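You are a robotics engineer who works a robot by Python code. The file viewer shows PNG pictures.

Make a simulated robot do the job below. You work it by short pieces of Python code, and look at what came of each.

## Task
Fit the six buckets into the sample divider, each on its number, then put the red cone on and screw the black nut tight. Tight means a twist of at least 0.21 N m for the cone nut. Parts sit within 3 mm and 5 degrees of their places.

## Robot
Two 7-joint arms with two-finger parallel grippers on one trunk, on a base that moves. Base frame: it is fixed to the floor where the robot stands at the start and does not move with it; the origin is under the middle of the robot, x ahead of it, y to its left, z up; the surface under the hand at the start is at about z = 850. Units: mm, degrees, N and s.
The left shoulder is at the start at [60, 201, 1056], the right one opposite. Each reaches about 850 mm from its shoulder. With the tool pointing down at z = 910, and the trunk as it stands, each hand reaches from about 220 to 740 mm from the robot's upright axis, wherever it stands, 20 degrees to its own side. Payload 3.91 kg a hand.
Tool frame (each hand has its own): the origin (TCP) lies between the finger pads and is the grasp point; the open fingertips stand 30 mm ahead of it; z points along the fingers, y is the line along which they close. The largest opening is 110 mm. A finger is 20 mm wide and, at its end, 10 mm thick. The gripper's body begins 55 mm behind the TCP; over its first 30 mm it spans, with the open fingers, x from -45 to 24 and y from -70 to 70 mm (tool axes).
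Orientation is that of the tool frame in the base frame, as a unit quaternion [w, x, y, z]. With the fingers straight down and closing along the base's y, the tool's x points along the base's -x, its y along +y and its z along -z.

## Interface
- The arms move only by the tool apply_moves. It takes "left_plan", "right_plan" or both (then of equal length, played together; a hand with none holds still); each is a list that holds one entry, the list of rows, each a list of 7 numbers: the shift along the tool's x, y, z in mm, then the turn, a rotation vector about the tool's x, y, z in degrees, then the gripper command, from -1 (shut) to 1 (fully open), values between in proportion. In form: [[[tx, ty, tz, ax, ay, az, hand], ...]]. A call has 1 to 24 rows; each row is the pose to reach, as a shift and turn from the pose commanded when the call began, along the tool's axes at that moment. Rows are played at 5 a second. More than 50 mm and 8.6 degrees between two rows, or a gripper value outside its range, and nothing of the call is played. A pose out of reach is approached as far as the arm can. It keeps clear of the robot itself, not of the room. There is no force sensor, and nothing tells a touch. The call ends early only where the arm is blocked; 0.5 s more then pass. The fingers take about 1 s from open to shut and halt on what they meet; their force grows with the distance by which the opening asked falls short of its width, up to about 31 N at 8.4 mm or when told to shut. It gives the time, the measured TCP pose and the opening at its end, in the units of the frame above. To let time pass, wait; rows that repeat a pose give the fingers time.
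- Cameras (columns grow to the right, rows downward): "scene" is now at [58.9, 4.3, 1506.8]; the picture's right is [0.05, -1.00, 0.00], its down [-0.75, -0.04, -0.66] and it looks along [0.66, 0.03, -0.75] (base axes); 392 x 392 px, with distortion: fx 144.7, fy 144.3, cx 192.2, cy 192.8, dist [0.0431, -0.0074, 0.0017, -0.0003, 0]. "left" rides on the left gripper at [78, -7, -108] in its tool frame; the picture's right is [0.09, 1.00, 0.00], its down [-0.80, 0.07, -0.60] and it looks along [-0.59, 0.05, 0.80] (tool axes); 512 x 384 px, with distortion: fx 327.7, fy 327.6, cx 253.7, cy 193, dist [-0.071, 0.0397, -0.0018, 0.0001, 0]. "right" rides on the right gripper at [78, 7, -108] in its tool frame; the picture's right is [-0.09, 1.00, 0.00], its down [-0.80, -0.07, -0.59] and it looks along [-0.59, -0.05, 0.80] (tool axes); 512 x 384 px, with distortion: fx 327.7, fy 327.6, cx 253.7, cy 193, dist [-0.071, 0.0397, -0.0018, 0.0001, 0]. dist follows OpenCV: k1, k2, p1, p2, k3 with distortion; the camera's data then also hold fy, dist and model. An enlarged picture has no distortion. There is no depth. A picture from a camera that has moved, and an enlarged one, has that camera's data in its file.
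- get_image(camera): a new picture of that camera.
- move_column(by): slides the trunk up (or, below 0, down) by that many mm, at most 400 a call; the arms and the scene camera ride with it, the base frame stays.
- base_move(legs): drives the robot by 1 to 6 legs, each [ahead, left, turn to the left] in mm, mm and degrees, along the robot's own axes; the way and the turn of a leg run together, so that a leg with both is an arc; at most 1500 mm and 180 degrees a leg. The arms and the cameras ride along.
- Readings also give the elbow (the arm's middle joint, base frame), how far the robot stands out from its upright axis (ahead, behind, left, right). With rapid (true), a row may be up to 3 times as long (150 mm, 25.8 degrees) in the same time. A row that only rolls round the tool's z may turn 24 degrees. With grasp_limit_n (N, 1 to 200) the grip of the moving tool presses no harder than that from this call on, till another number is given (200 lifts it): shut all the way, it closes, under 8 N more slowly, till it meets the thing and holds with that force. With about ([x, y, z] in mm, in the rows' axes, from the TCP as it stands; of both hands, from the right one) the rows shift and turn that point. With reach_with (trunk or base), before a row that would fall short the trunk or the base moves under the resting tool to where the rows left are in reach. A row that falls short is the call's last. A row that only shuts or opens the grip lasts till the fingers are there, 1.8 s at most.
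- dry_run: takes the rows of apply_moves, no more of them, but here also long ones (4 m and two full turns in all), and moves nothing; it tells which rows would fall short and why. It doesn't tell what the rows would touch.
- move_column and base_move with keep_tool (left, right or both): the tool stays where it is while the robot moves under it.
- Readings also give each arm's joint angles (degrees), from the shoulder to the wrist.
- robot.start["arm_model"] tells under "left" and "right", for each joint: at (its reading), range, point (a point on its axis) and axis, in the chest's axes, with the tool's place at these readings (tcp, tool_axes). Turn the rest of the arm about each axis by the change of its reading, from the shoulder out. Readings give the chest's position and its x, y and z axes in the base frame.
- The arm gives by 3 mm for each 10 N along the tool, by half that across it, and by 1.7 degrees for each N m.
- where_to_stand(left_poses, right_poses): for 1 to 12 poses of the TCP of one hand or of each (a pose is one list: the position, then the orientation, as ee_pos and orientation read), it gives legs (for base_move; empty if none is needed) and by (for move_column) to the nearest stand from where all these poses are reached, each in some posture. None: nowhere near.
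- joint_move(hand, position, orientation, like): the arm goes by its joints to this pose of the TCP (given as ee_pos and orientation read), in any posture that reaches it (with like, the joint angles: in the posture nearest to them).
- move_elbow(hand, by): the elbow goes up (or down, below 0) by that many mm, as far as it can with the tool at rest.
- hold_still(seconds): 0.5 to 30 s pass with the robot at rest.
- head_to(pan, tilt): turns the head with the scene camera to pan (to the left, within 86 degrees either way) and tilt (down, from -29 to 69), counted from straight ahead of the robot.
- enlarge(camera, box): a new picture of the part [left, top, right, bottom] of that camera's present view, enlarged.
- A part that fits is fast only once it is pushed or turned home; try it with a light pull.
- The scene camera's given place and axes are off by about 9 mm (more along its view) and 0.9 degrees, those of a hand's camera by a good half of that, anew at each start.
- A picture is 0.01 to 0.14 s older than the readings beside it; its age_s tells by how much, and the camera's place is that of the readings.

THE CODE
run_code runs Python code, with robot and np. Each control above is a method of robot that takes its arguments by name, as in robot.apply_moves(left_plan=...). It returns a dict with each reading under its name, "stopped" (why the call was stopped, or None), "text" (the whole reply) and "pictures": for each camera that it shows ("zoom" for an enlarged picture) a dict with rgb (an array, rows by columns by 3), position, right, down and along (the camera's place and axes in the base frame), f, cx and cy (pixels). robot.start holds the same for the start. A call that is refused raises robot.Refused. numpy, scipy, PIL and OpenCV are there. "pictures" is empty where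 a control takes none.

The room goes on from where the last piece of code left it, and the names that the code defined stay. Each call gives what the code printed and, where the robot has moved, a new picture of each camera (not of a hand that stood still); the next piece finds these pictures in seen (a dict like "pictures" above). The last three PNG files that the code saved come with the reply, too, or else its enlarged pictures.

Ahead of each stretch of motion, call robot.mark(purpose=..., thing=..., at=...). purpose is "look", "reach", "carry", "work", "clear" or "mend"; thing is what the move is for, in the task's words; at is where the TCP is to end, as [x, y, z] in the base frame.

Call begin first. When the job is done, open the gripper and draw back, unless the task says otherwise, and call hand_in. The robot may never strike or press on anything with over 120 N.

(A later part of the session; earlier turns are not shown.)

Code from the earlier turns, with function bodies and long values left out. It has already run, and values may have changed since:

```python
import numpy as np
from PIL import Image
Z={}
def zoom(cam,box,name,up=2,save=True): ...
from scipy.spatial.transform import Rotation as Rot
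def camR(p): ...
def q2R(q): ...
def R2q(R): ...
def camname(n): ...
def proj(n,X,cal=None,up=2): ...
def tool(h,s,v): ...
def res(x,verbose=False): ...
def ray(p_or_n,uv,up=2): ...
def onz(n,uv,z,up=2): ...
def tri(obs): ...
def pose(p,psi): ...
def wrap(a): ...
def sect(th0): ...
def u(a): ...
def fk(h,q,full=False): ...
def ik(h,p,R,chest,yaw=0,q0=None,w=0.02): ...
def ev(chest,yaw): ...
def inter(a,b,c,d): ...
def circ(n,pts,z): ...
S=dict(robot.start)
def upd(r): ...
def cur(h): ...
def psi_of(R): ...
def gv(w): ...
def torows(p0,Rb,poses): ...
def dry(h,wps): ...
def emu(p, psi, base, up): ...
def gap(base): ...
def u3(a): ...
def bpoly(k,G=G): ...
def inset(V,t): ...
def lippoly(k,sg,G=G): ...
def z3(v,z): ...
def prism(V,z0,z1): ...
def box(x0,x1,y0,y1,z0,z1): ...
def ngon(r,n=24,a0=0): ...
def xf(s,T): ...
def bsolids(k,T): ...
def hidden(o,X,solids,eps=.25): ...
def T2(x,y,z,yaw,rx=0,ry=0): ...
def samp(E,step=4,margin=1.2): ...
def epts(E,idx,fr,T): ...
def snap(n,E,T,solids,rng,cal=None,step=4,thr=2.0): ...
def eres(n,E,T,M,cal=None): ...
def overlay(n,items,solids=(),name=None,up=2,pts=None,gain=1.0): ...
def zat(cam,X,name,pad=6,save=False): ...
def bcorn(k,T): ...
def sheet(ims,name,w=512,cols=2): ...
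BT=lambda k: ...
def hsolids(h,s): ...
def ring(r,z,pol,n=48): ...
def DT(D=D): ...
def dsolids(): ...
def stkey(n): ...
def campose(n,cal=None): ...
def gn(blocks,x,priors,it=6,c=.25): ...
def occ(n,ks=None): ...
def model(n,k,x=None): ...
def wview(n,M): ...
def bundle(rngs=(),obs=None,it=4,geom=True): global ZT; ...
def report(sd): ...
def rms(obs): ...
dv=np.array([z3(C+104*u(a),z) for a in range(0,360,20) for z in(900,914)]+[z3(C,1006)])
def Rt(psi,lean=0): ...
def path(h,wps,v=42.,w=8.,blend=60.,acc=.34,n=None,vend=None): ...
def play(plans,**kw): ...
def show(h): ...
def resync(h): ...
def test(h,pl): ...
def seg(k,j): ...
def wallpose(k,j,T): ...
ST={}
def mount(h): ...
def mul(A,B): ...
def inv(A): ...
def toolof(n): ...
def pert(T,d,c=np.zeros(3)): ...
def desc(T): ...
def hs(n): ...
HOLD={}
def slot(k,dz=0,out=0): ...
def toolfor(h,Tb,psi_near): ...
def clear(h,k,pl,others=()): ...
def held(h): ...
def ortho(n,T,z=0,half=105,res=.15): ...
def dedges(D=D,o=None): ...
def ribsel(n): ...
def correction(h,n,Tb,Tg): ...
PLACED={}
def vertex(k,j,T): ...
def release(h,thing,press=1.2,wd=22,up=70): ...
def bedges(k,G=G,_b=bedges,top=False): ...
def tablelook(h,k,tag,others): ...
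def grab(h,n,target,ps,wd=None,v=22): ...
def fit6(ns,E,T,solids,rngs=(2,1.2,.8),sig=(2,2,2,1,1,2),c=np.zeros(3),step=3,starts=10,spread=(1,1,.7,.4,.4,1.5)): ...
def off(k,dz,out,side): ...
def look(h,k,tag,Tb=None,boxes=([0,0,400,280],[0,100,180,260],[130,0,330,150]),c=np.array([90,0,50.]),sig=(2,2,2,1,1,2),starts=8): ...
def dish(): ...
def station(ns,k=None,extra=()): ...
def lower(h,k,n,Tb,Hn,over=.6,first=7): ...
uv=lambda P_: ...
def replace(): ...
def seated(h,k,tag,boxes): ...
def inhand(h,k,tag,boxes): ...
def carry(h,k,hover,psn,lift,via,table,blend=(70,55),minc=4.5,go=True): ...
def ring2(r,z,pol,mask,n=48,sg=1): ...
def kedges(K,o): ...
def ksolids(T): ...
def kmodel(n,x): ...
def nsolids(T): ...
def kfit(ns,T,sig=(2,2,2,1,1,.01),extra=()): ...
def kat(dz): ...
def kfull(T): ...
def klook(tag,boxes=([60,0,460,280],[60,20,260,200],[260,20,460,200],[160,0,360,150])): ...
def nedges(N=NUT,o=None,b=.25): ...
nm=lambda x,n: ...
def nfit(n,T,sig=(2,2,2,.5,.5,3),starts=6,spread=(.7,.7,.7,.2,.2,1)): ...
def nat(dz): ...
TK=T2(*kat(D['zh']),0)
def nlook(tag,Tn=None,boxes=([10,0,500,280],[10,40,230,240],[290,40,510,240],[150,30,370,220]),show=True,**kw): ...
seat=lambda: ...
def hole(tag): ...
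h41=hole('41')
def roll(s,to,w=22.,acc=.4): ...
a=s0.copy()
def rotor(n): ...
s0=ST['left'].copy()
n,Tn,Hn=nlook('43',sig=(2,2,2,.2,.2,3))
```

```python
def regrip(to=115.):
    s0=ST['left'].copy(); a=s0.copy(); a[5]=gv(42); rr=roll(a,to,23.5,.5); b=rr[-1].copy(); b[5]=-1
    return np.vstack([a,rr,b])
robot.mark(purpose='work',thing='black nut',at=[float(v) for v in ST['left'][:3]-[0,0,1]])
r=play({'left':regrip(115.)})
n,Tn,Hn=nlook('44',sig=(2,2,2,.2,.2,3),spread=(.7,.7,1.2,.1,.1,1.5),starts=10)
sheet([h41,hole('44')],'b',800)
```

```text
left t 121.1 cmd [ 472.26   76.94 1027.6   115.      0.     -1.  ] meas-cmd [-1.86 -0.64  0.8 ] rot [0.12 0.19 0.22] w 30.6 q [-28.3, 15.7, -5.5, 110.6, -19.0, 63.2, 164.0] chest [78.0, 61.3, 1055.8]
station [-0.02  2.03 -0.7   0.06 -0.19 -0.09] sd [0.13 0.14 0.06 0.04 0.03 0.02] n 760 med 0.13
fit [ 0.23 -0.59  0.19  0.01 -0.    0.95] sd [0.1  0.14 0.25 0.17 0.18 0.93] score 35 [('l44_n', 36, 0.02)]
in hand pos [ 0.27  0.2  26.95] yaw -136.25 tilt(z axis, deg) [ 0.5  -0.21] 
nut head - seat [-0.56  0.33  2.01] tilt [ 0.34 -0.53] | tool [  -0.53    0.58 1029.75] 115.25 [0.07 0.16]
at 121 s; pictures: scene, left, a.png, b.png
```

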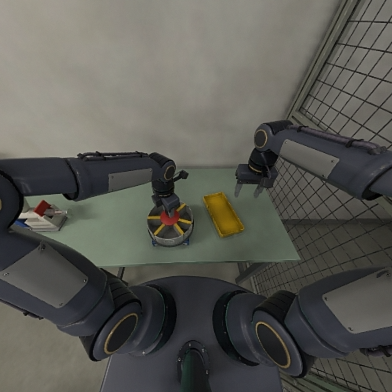

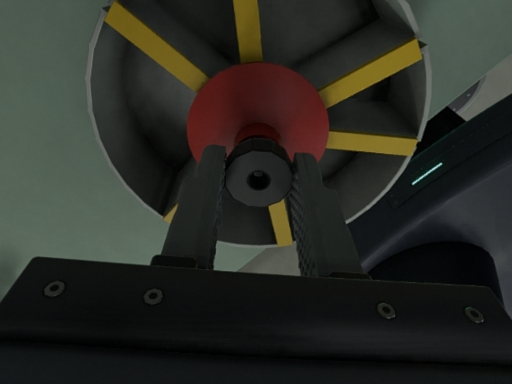

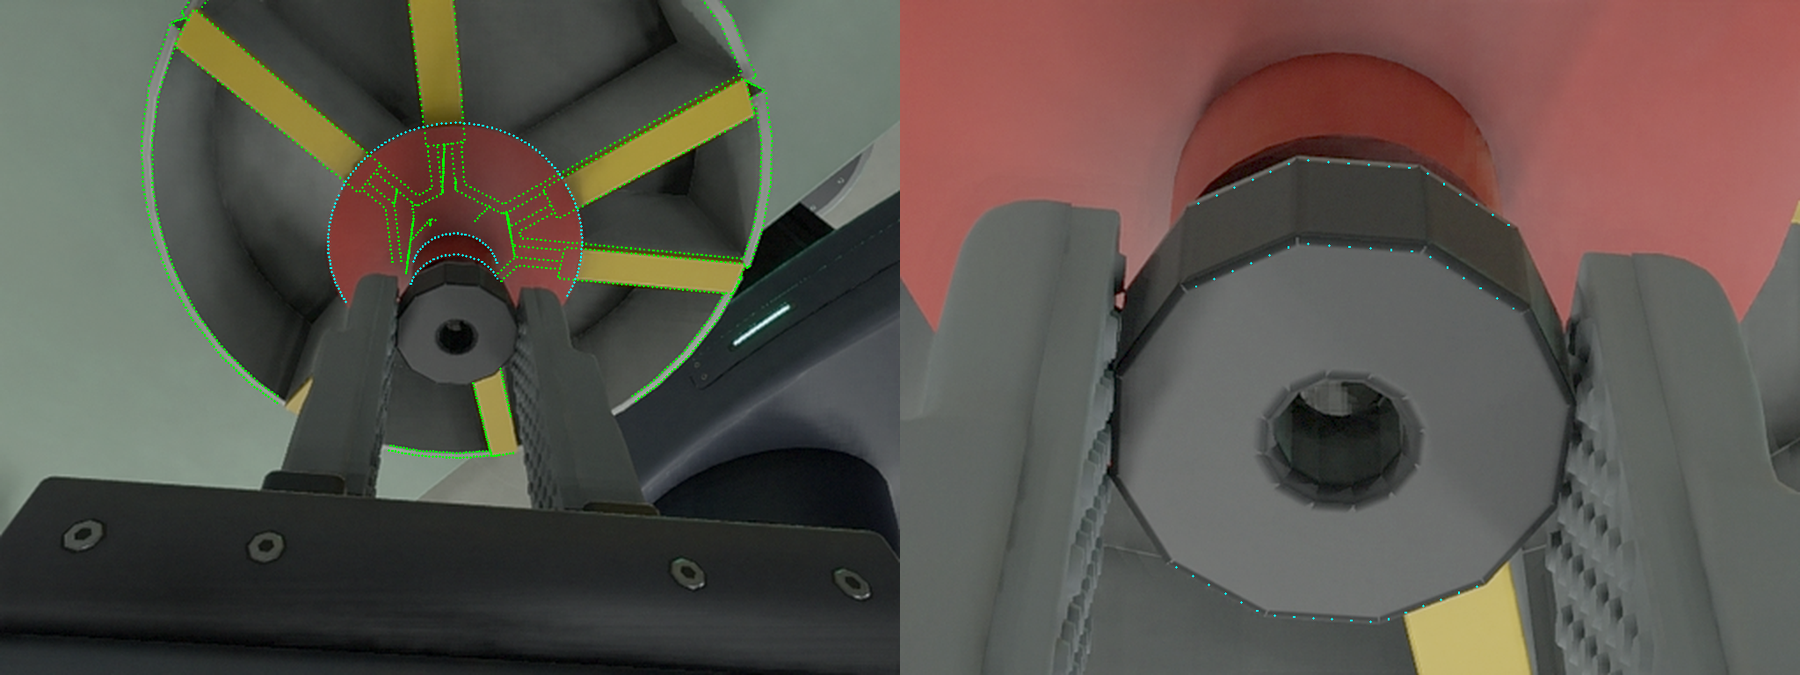

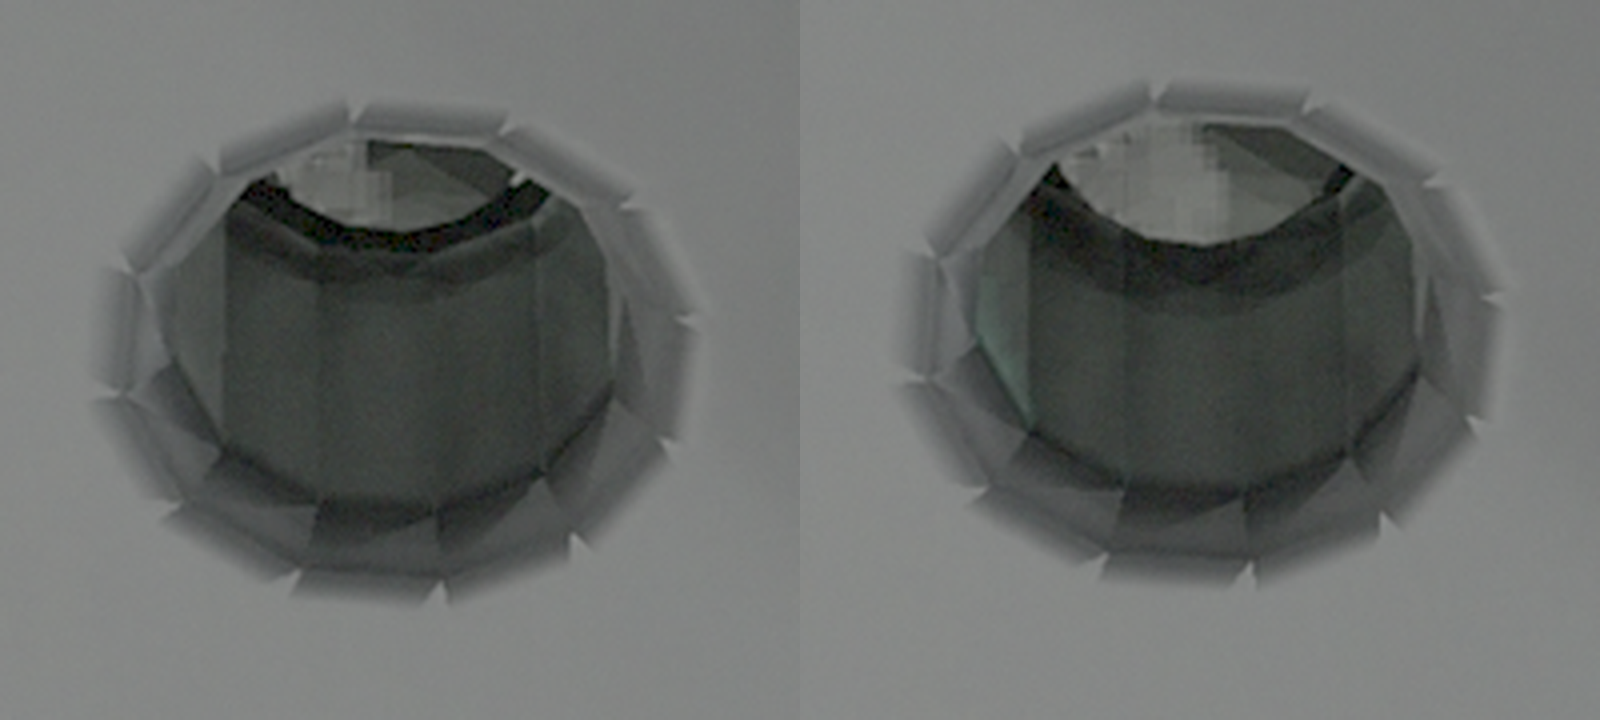

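```python
HOLD['left']=Hn; h44=hole('44')
s0=ST['left'].copy(); a=s0.copy(); a[2]-=1.3; a[0]+=.2; a[1]-=.2
r=play({'left':np.vstack([a,roll(a,-215)])})
n,Tn,Hn=nlook('45',sig=(2,2,2,.2,.2,5),spread=(.7,.7,1.2,.1,.1,4),starts=12)
sheet([h44,hole('45')],'b',800)
```

```text
left t 125.1 cmd [ 472.46   76.74 1026.3  -215.      0.     -1.  ] meas-cmd [-0.66 -0.04  1.7 ] rot [-0.29 -0.15 -0.17] w 30.3 q [12.5, 20.1, 43.6, 111.0, -33.3, 68.7, -152.5] chest [78.1, 61.2, 1055.9]
station [-0.84  0.27 -0.81 -0.22  0.63 -0.84] sd [0.12 0.19 0.06 0.05 0.03 0.02] n 703 med 0.13
fit [-0.14  0.12  0.33  0.05 -0.03  1.87] sd [0.16 0.11 0.31 0.18 0.17 0.96] score 28 [('l45_n', 29, 0.01)]
in hand pos [ 0.09  0.17 26.63] yaw -138.13 tilt(z axis, deg) [ 0.49 -0.17] 
nut head - seat [-0.13  0.12  1.27] tilt [ 0.65 -0.01] | tool [  -0.04    0.37 1028.69] 145.93 [-0.15 -0.12]
at 125 s; pictures: scene, left, a.png, b.png
```

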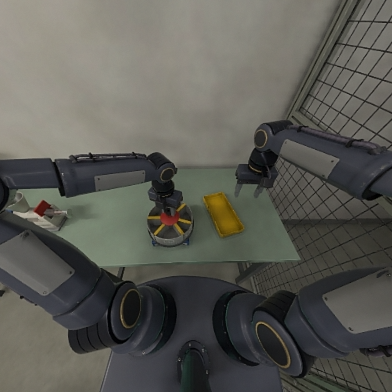

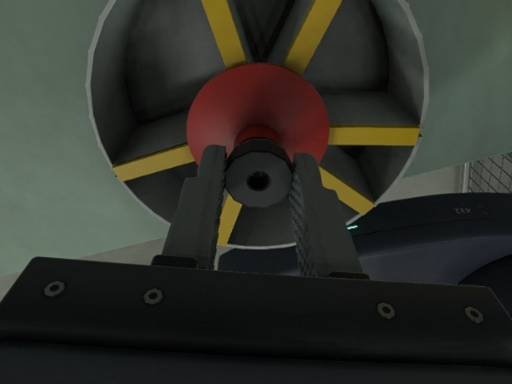

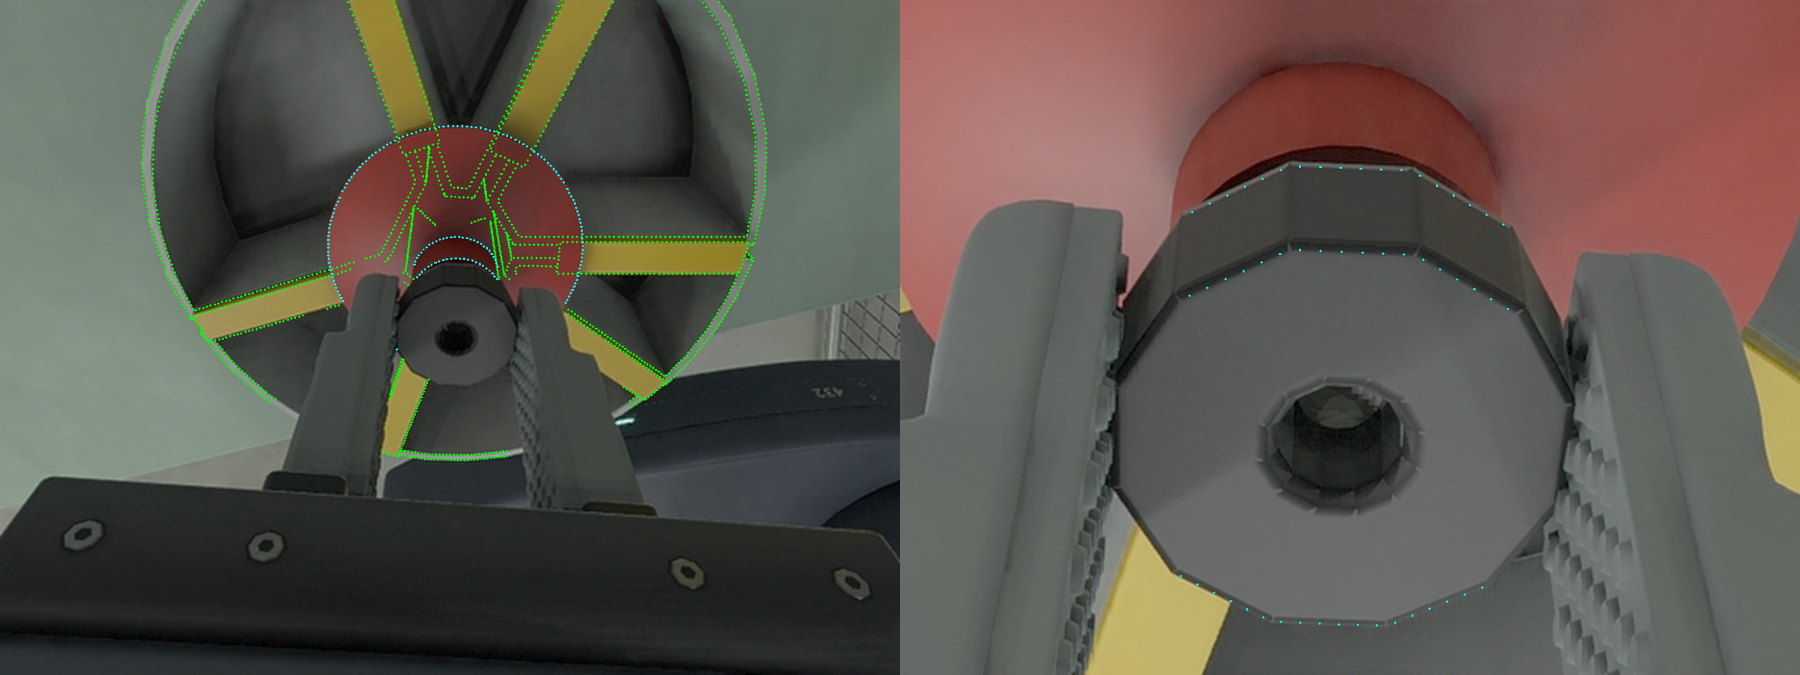

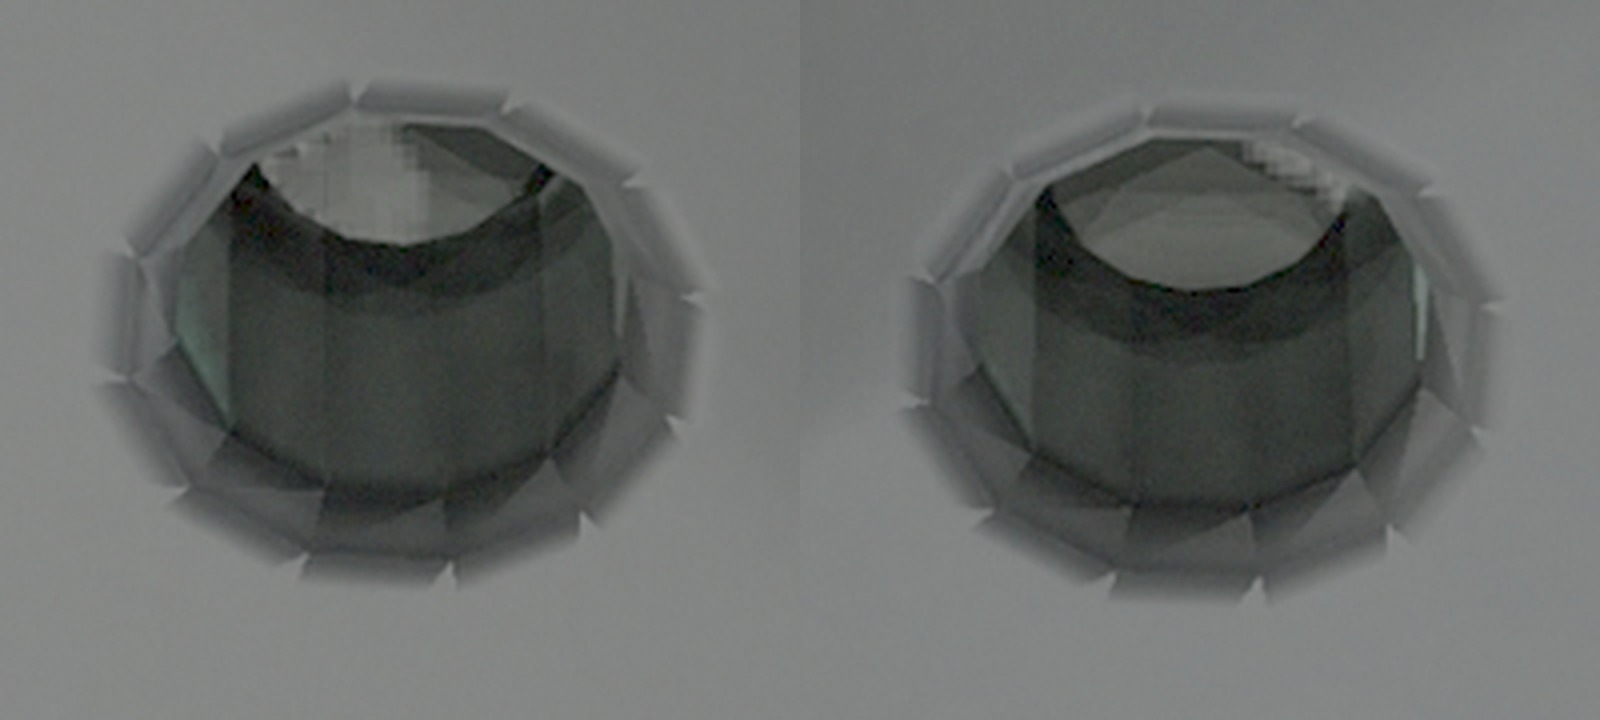

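```python
HOLD['left']=Hn; h45=hole('45')
r=play({'left':regrip(115.)})
n,Tn,Hn=nlook('46',sig=(2,2,2,.2,.2,5),spread=(.7,.7,1.2,.1,.1,3),starts=10,show=False); HOLD['left']=Hn; h46=hole('46'); n46=Z[n]
s0=ST['left'].copy(); a=s0.copy(); a[2]-=.6
r=play({'left':np.vstack([a,roll(a,25,12.)])})
n,Tn,Hn=nlook('47',sig=(2,2,2,.2,.2,8),spread=(.7,.7,1.2,.1,.1,6),starts=14)
sheet([h46,hole('47')],'b',800)
zat('scene',dv,'s47'); print(desc(rotor('s47')))
```

```text
left t 130.4 cmd [ 472.46   76.74 1026.3   115.      0.     -1.  ] meas-cmd [-1.46 -1.24  0.2 ] rot [ 0.13 -0.22  0.16] w 31.3 q [-28.5, 15.8, -5.6, 110.9, -19.3, 62.7, 164.3] chest [78.5, 61.2, 1055.4]
station [ 1.47 -0.05 -0.29  0.07 -0.24 -0.13] sd [0.12 0.14 0.06 0.04 0.03 0.02] n 787 med 0.13
fit [-0.27  0.61  0.52  0.01  0.06 -0.38] sd [0.1  0.14 0.25 0.17 0.18 0.97] score 35 [('l46_n', 36, 0.02)]
in hand pos [-0.58  0.16 26.11] yaw -137.75 tilt(z axis, deg) [ 0.52 -0.22] 
nut head - seat [-0.49  0.34  0.92] tilt [-0.   -0.55] | tool [  -0.29   -0.2  1027.82] 115.21 [0.42 0.17]
left t 133.0 cmd [ 472.46   76.74 1025.7    25.      0.     -1.  ] meas-cmd [-1.66 -0.94  0.5 ] rot [-0.22 -0.05  0.07] w 30.7 q [-18.0, 15.7, 6.3, 111.0, -22.2, 63.6, 76.9] chest [77.9, 61.0, 1055.4]
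station [-1.19 -0.68 -0.68 -0.1   0.17 -0.27] sd [0.11 0.15 0.05 0.04 0.03 0.02] n 696 med 0.08
fit [-0.2   0.04  0.16 -0.04 -0.17 -0.27] sd [0.15 0.11 0.26 0.18 0.18 1.06] score 30 [('l47_n', 36, 0.07)]
in hand pos [-0.43  0.26 25.95] yaw -137.48 tilt(z axis, deg) [ 0.66 -0.1 ] 
nut head - seat [0.19 0.22 0.61] tilt [-0.67 -0.17] | tool [  -0.14   -0.11 1027.35] 25.44 [ 0.11 -0.2 ]
fit [ 0.04 -0.16 -0.07  0.   -0.   -0.05] sd [0.24 0.12 0.39 0.05 0.05 0.11] score 332 [('s47', 410, 0.09)]
pos [471.06  75.74 901.16] yaw -10.66 tilt(z axis, deg) [-0. -0.]
at 133 s; pictures: scene, left, a.png, b.png
```

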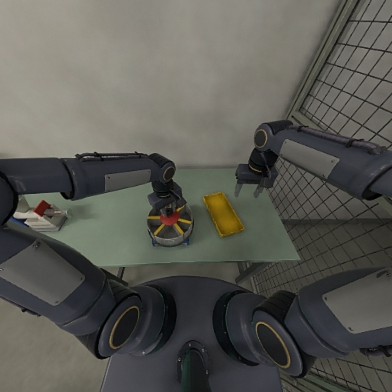

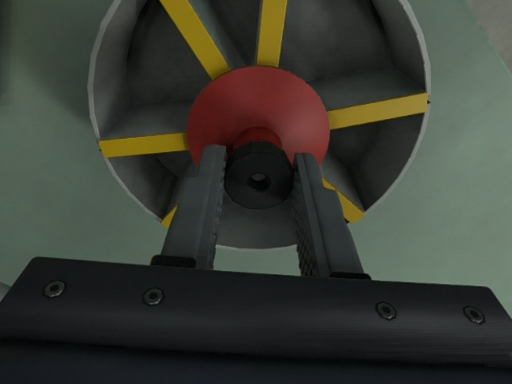

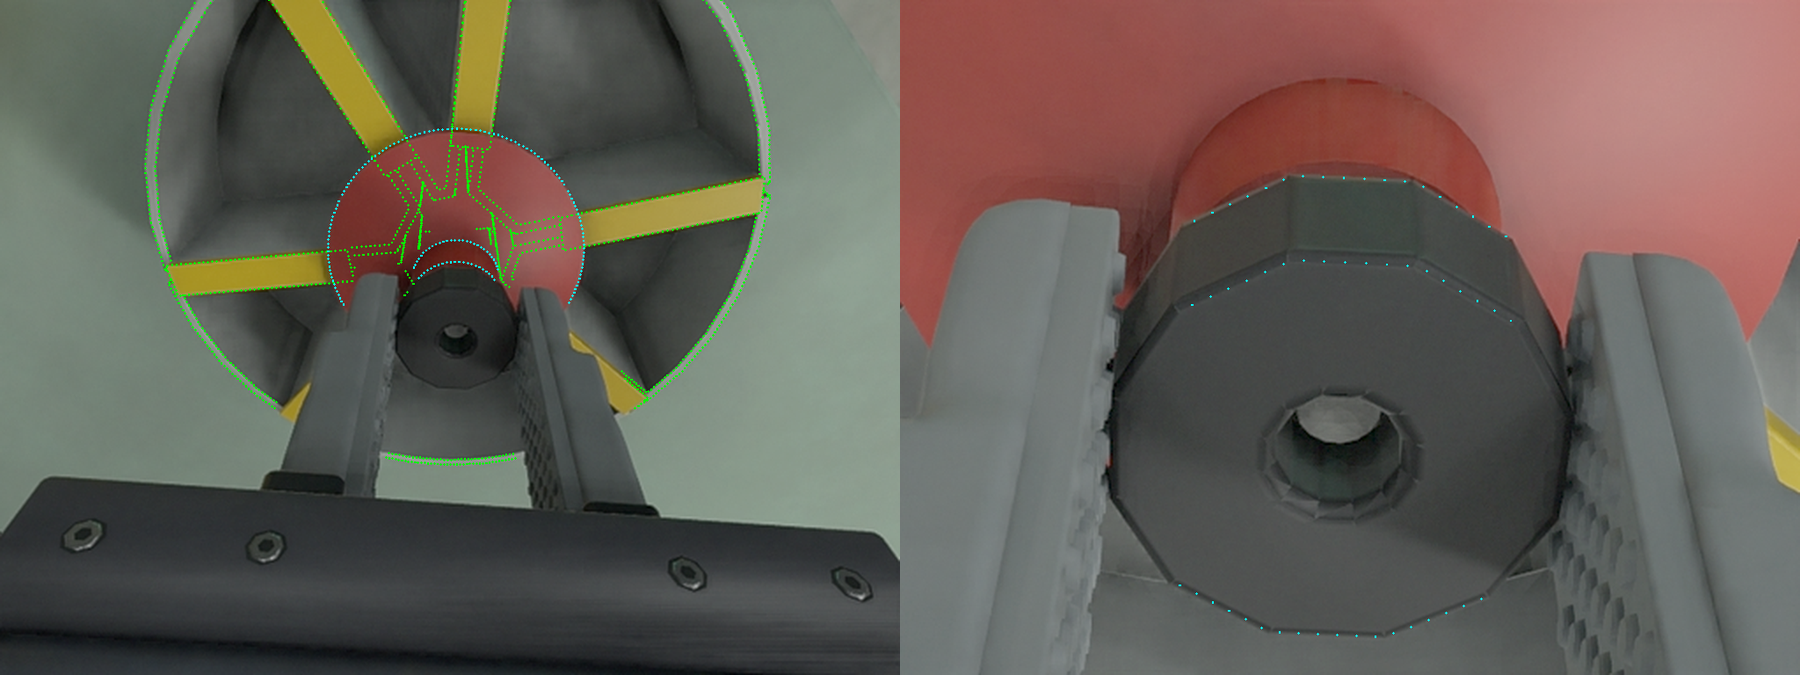

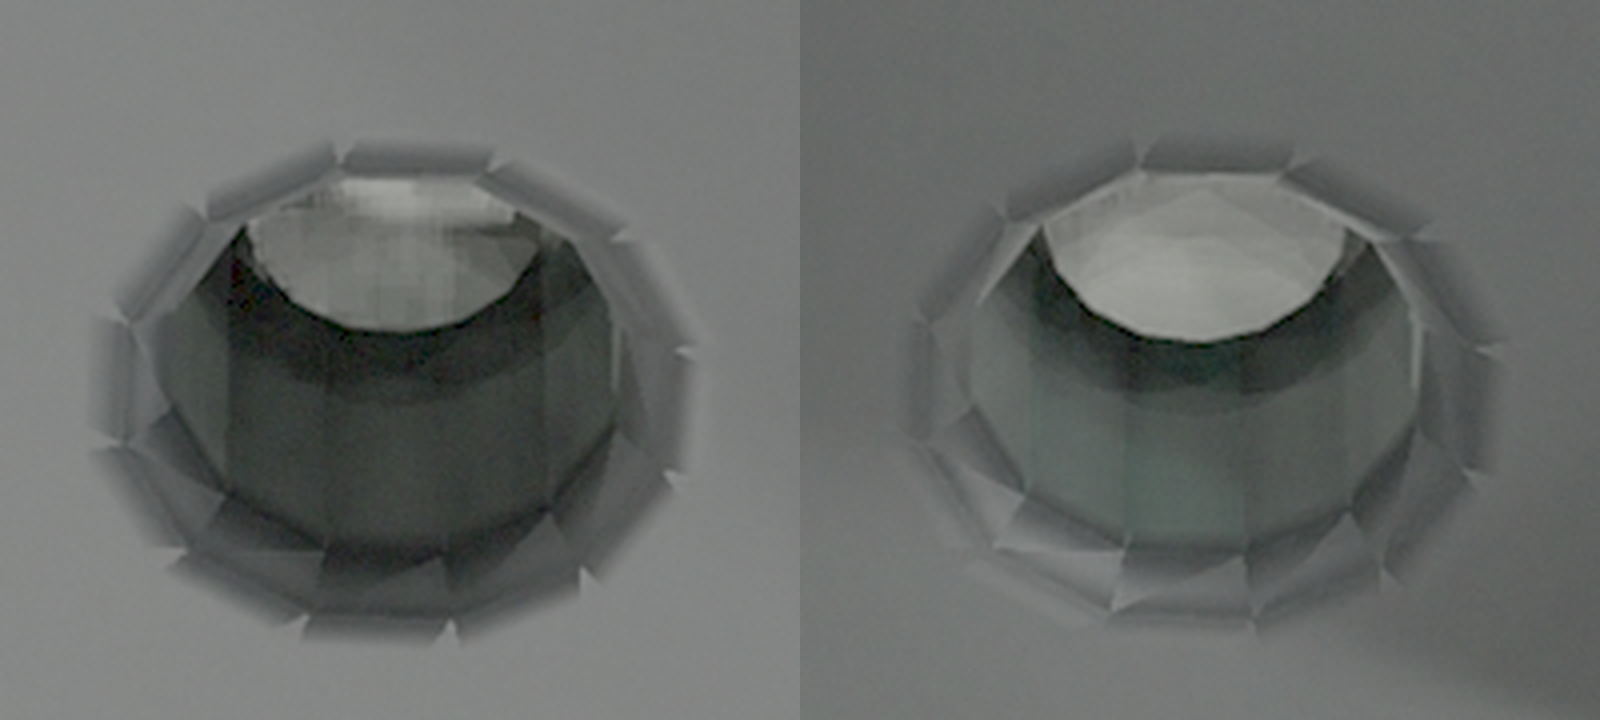

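```python
HOLD['left']=Hn; h47=hole('47')
s0=ST['left'].copy(); a=s0.copy(); a[2]-=.5
r=play({'left':np.vstack([a,roll(a,-65,10.)])})
n,Tn,Hn=nlook('48',sig=(2,2,2,.2,.2,8),spread=(.7,.7,1.2,.1,.1,8),starts=16)
sheet([h47,hole('48')],'b',800)
zat('scene',dv,'s48'); print(desc(rotor('s48')))
```

```text
left t 135.7 cmd [ 472.46   76.74 1025.2   -65.      0.     -1.  ] meas-cmd [-1.46 -1.04  1.1 ] rot [-0.04  0.16  0.07] w 30.7 q [-8.0, 16.6, 18.4, 110.8, -25.7, 65.1, -9.7] chest [78.0, 61.4, 1055.4]
station [-1.49 -1.25  0.61 -0.25  0.16 -0.35] sd [0.12 0.14 0.05 0.04 0.03 0.02] n 759 med 0.1
fit [ -0.23   0.05   0.35  -0.06  -0.13 -28.85] sd [0.11 0.13 0.23 0.17 0.19 0.99] score 32 [('l48_n', 36, 0.04)]
in hand pos [-0.29  0.05 25.6 ] yaw -108.63 tilt(z axis, deg) [0.7  0.24] 
nut head - seat [-0.03 -0.06  0.56] tilt [-0.07  0.91] | tool [  -0.19    0.27 1026.95] -64.55 [-0.01 -0.18]
fit [ 0.03 -0.2  -0.13 -0.    0.   -0.09] sd [0.24 0.13 0.38 0.05 0.05 0.12] score 317 [('s48', 398, 0.11)]
pos [471.05  75.7  901.1 ] yaw -10.70 tilt(z axis, deg) [0. 0.]
at 136 s; pictures: scene, left, a.png, b.png
```

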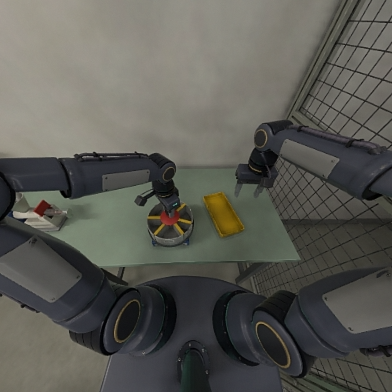

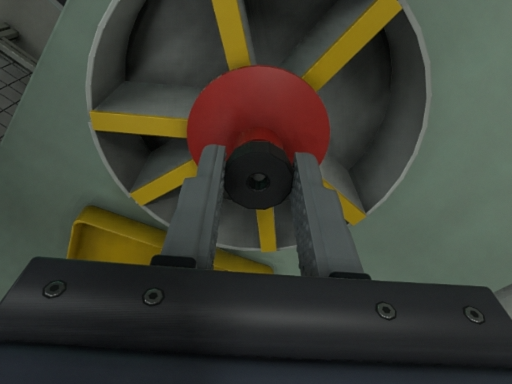

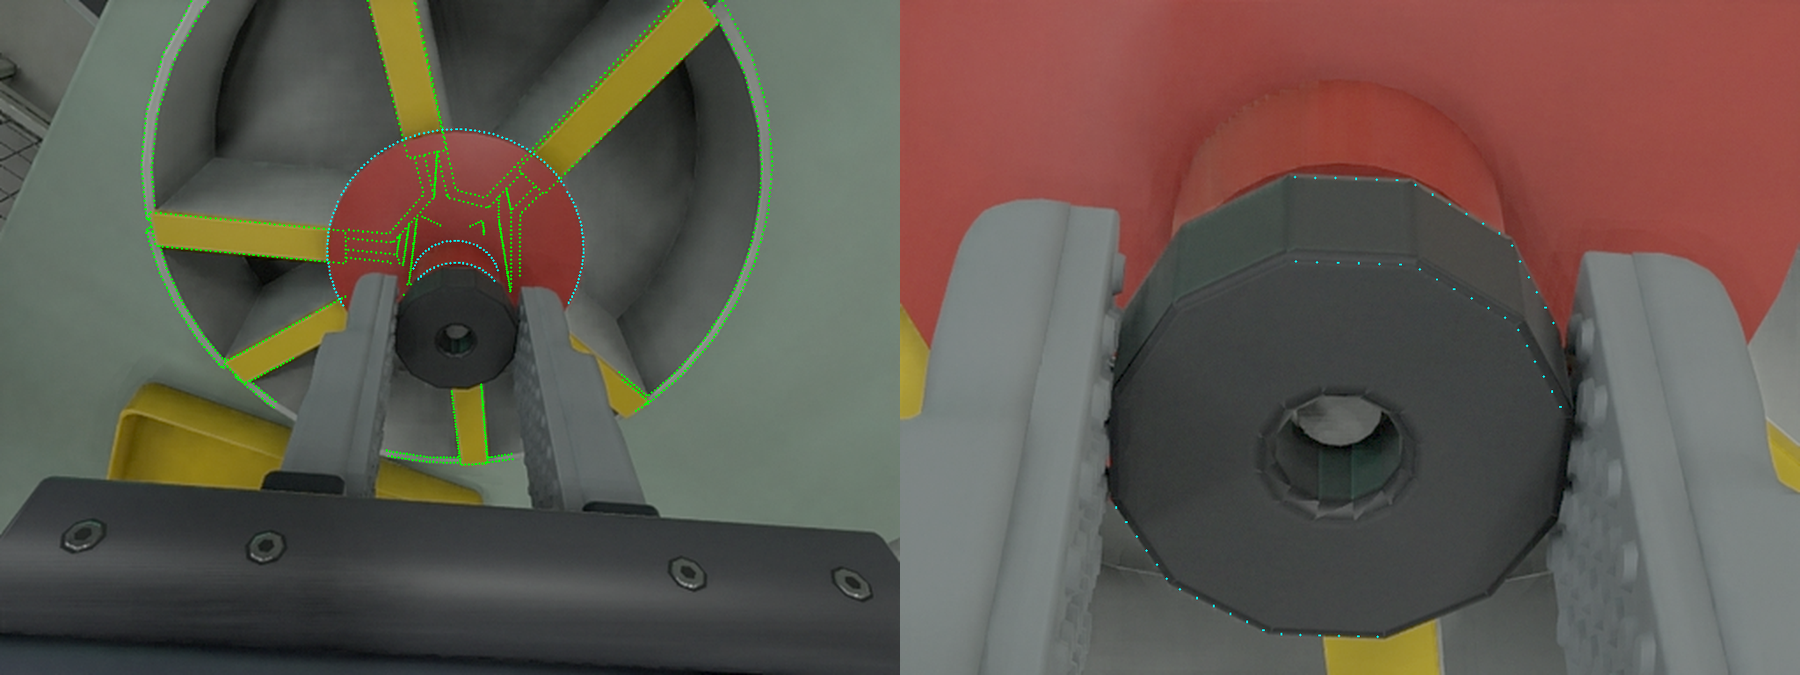

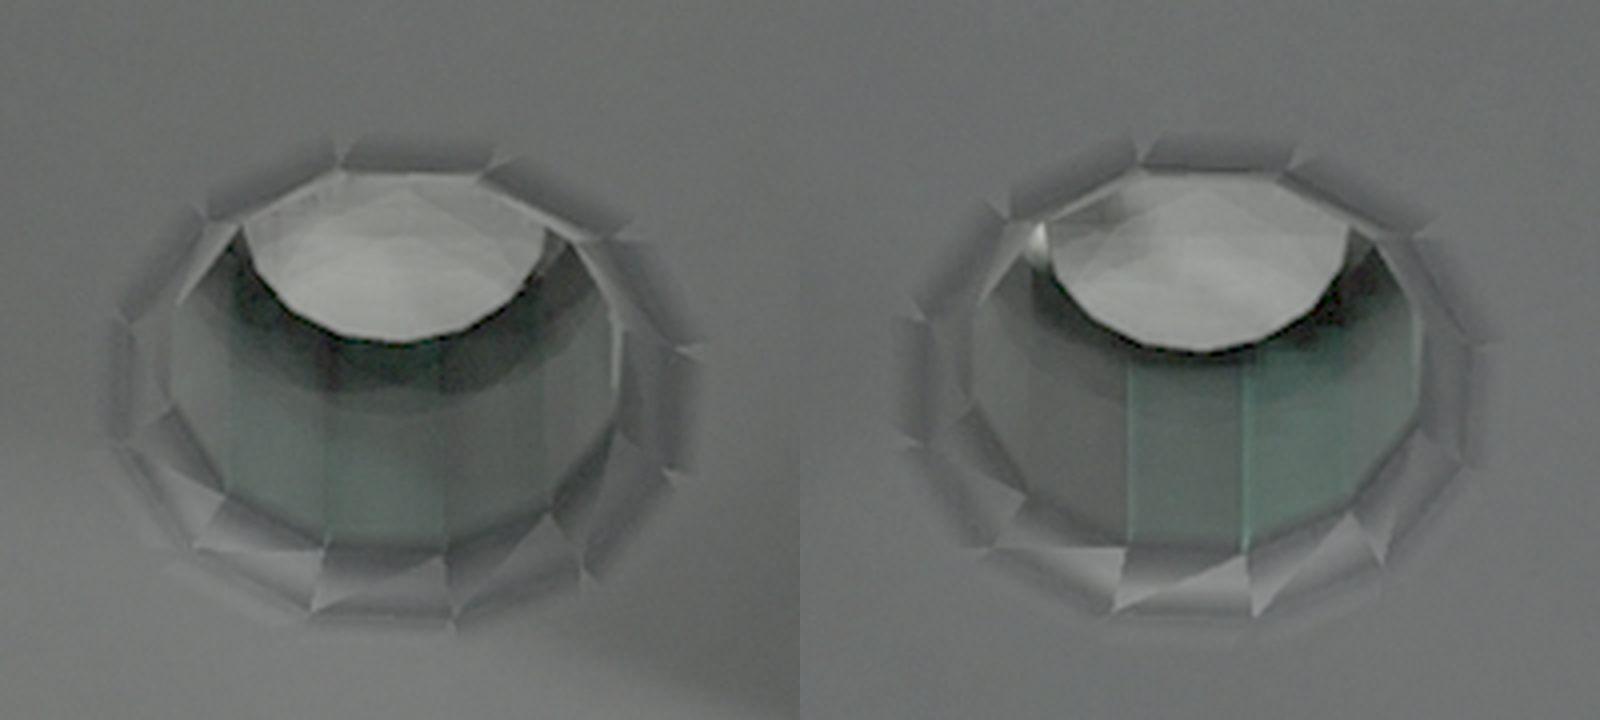

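```python
Hn=(Hn[0],Hn[1]@Rot.from_euler('z',30,degrees=True).as_matrix()); print(desc(Hn))
HOLD['left']=Hn; h48=hole('48')
s0=ST['left'].copy(); a=s0.copy(); a[2]-=.3
r=play({'left':np.vstack([a,roll(a,-140,8.)])})
n,Tn,Hn=nlook('49',sig=(2,2,2,.2,.2,8),spread=(.7,.7,1.2,.1,.1,6),starts=16)
sheet([h48,hole('49')],'b',800)
zat('scene',dv,'s49'); print(desc(rotor('s49')))
```

```text
pos [-0.29  0.05 25.6 ] yaw -138.63 tilt(z axis, deg) [0.7  0.24]
left t 138.5 cmd [ 472.46   76.74 1024.9  -140.      0.     -1.  ] meas-cmd [-1.26 -1.14  1.1 ] rot [0.11 0.04 0.13] w 30.7 q [3.2, 18.1, 31.9, 111.0, -29.9, 66.7, -80.7] chest [78.4, 61.0, 1056.3]
station [-0.78  0.82  0.64  0.06  0.22  0.07] sd [0.14 0.15 0.05 0.04 0.03 0.02] n 885 med 0.08
fit [-0.09 -0.26 -0.39 -0.08 -0.04 -1.1 ] sd [0.12 0.13 0.25 0.18 0.18 1.  ] score 34 [('l49_n', 36, 0.04)]
in hand pos [-0.53  0.19 25.99] yaw -137.53 tilt(z axis, deg) [0.71 0.16] 
nut head - seat [-0.64 -0.41 -0.13] tilt [0.43 0.28] | tool [  -0.45    0.06 1026.65] -139.8 [0.22 0.05]
fit [-0.01 -0.24 -0.15  0.   -0.   -0.02] sd [0.24 0.12 0.38 0.05 0.05 0.11] score 334 [('s49', 409, 0.09)]
pos [471.01  75.66 901.09] yaw -10.64 tilt(z axis, deg) [-0. -0.]
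at 138 s; pictures: scene, left, a.png, b.png
```

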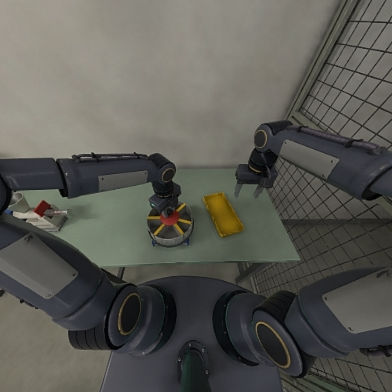

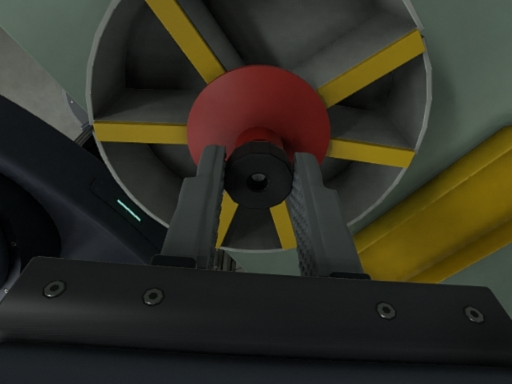

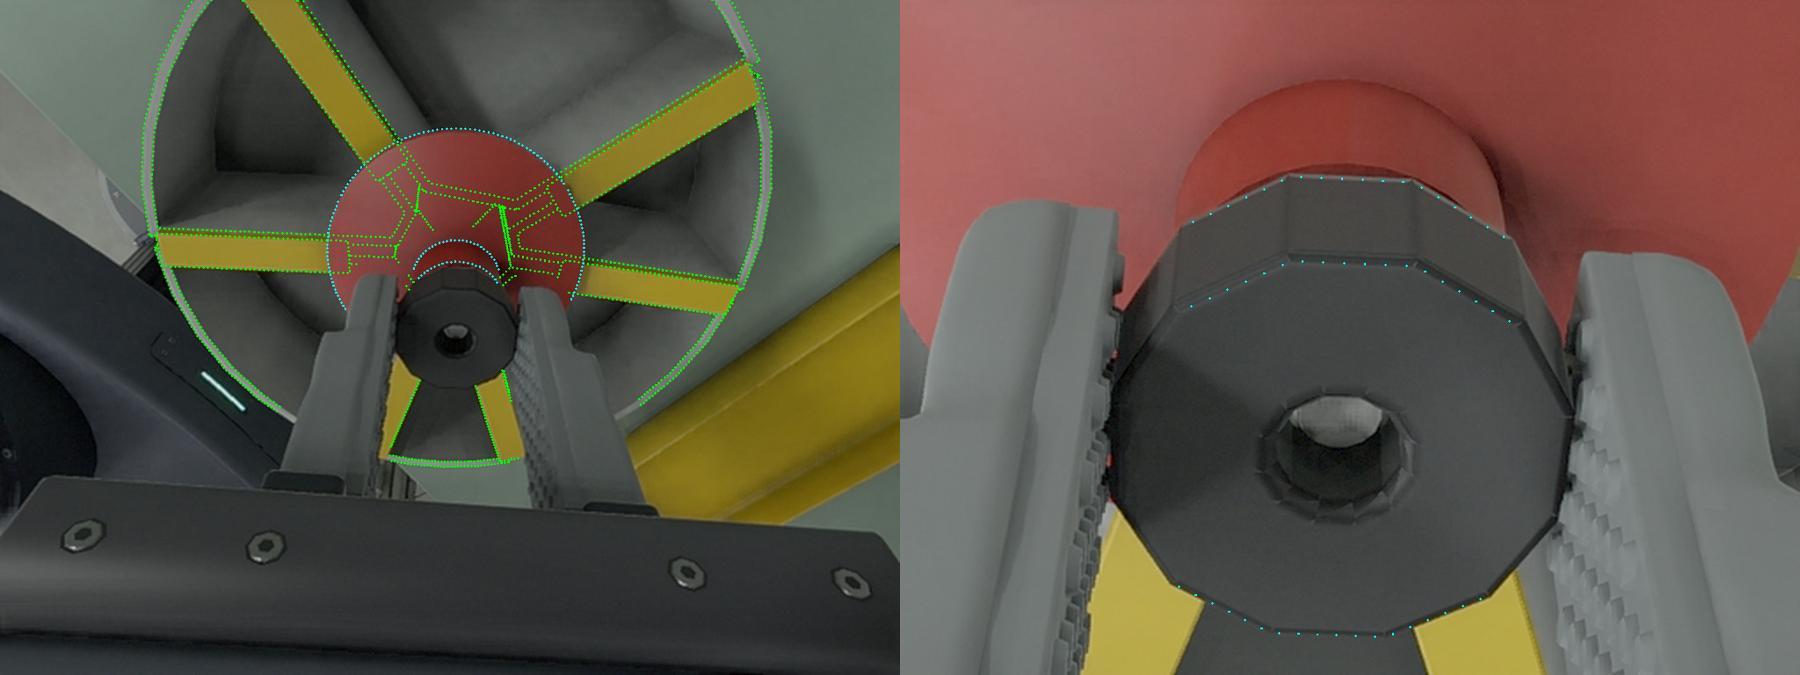

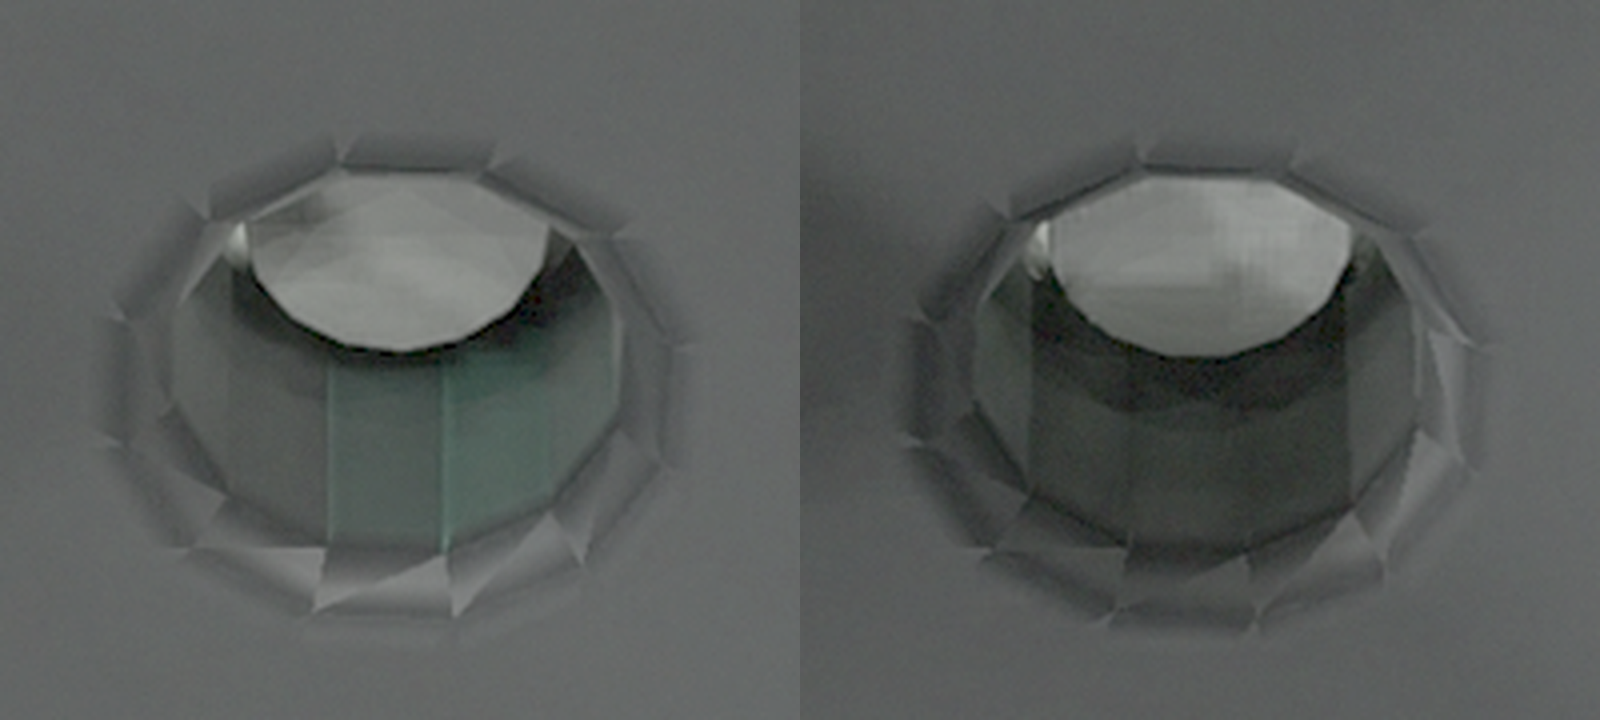

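```python
HOLD['left']=Hn; h49=hole('49')
s0=ST['left'].copy()
r=play({'left':roll(s0,-215,7.)})
n,Tn,Hn=nlook('50',sig=(2,2,2,.2,.2,8),spread=(.7,.7,1.2,.1,.1,6),starts=16)
sheet([h49,hole('50')],'b',800)
zat('scene',dv,'s50'); print(desc(rotor('s50')))
```

```text
left t 141.4 cmd [ 472.46   76.74 1024.9  -215.      0.     -1.  ] meas-cmd [-1.96 -0.64  1.3 ] rot [-0.03 -0.11  0.2 ] w 30.7 q [12.8, 20.6, 44.1, 111.2, -34.1, 68.8, -151.6] chest [78.3, 60.9, 1056.3]
station [-1.12  0.32 -0.61  0.07  0.58 -0.75] sd [0.12 0.18 0.06 0.05 0.03 0.02] n 765 med 0.15
fit [ 0.07  0.17 -0.07 -0.01 -0.08  1.15] sd [0.15 0.11 0.28 0.18 0.17 1.  ] score 30 [('l50_n', 32, 0.04)]
in hand pos [-0.57  0.01 26.06] yaw -138.68 tilt(z axis, deg) [0.65 0.19] 
nut head - seat [-0.2   0.29 -0.01] tilt [ 0.17 -0.59] | tool [   0.15   -0.05 1026.83] 146.11 [0.27 0.07]
fit [-0.09 -0.5  -0.13  0.    0.   -0.1 ] sd [0.24 0.12 0.38 0.05 0.05 0.12] score 313 [('s50', 392, 0.1)]
pos [470.93  75.4  901.11] yaw -10.71 tilt(z axis, deg) [ 0. -0.]
at 141 s; pictures: scene, left, a.png, b.png
```

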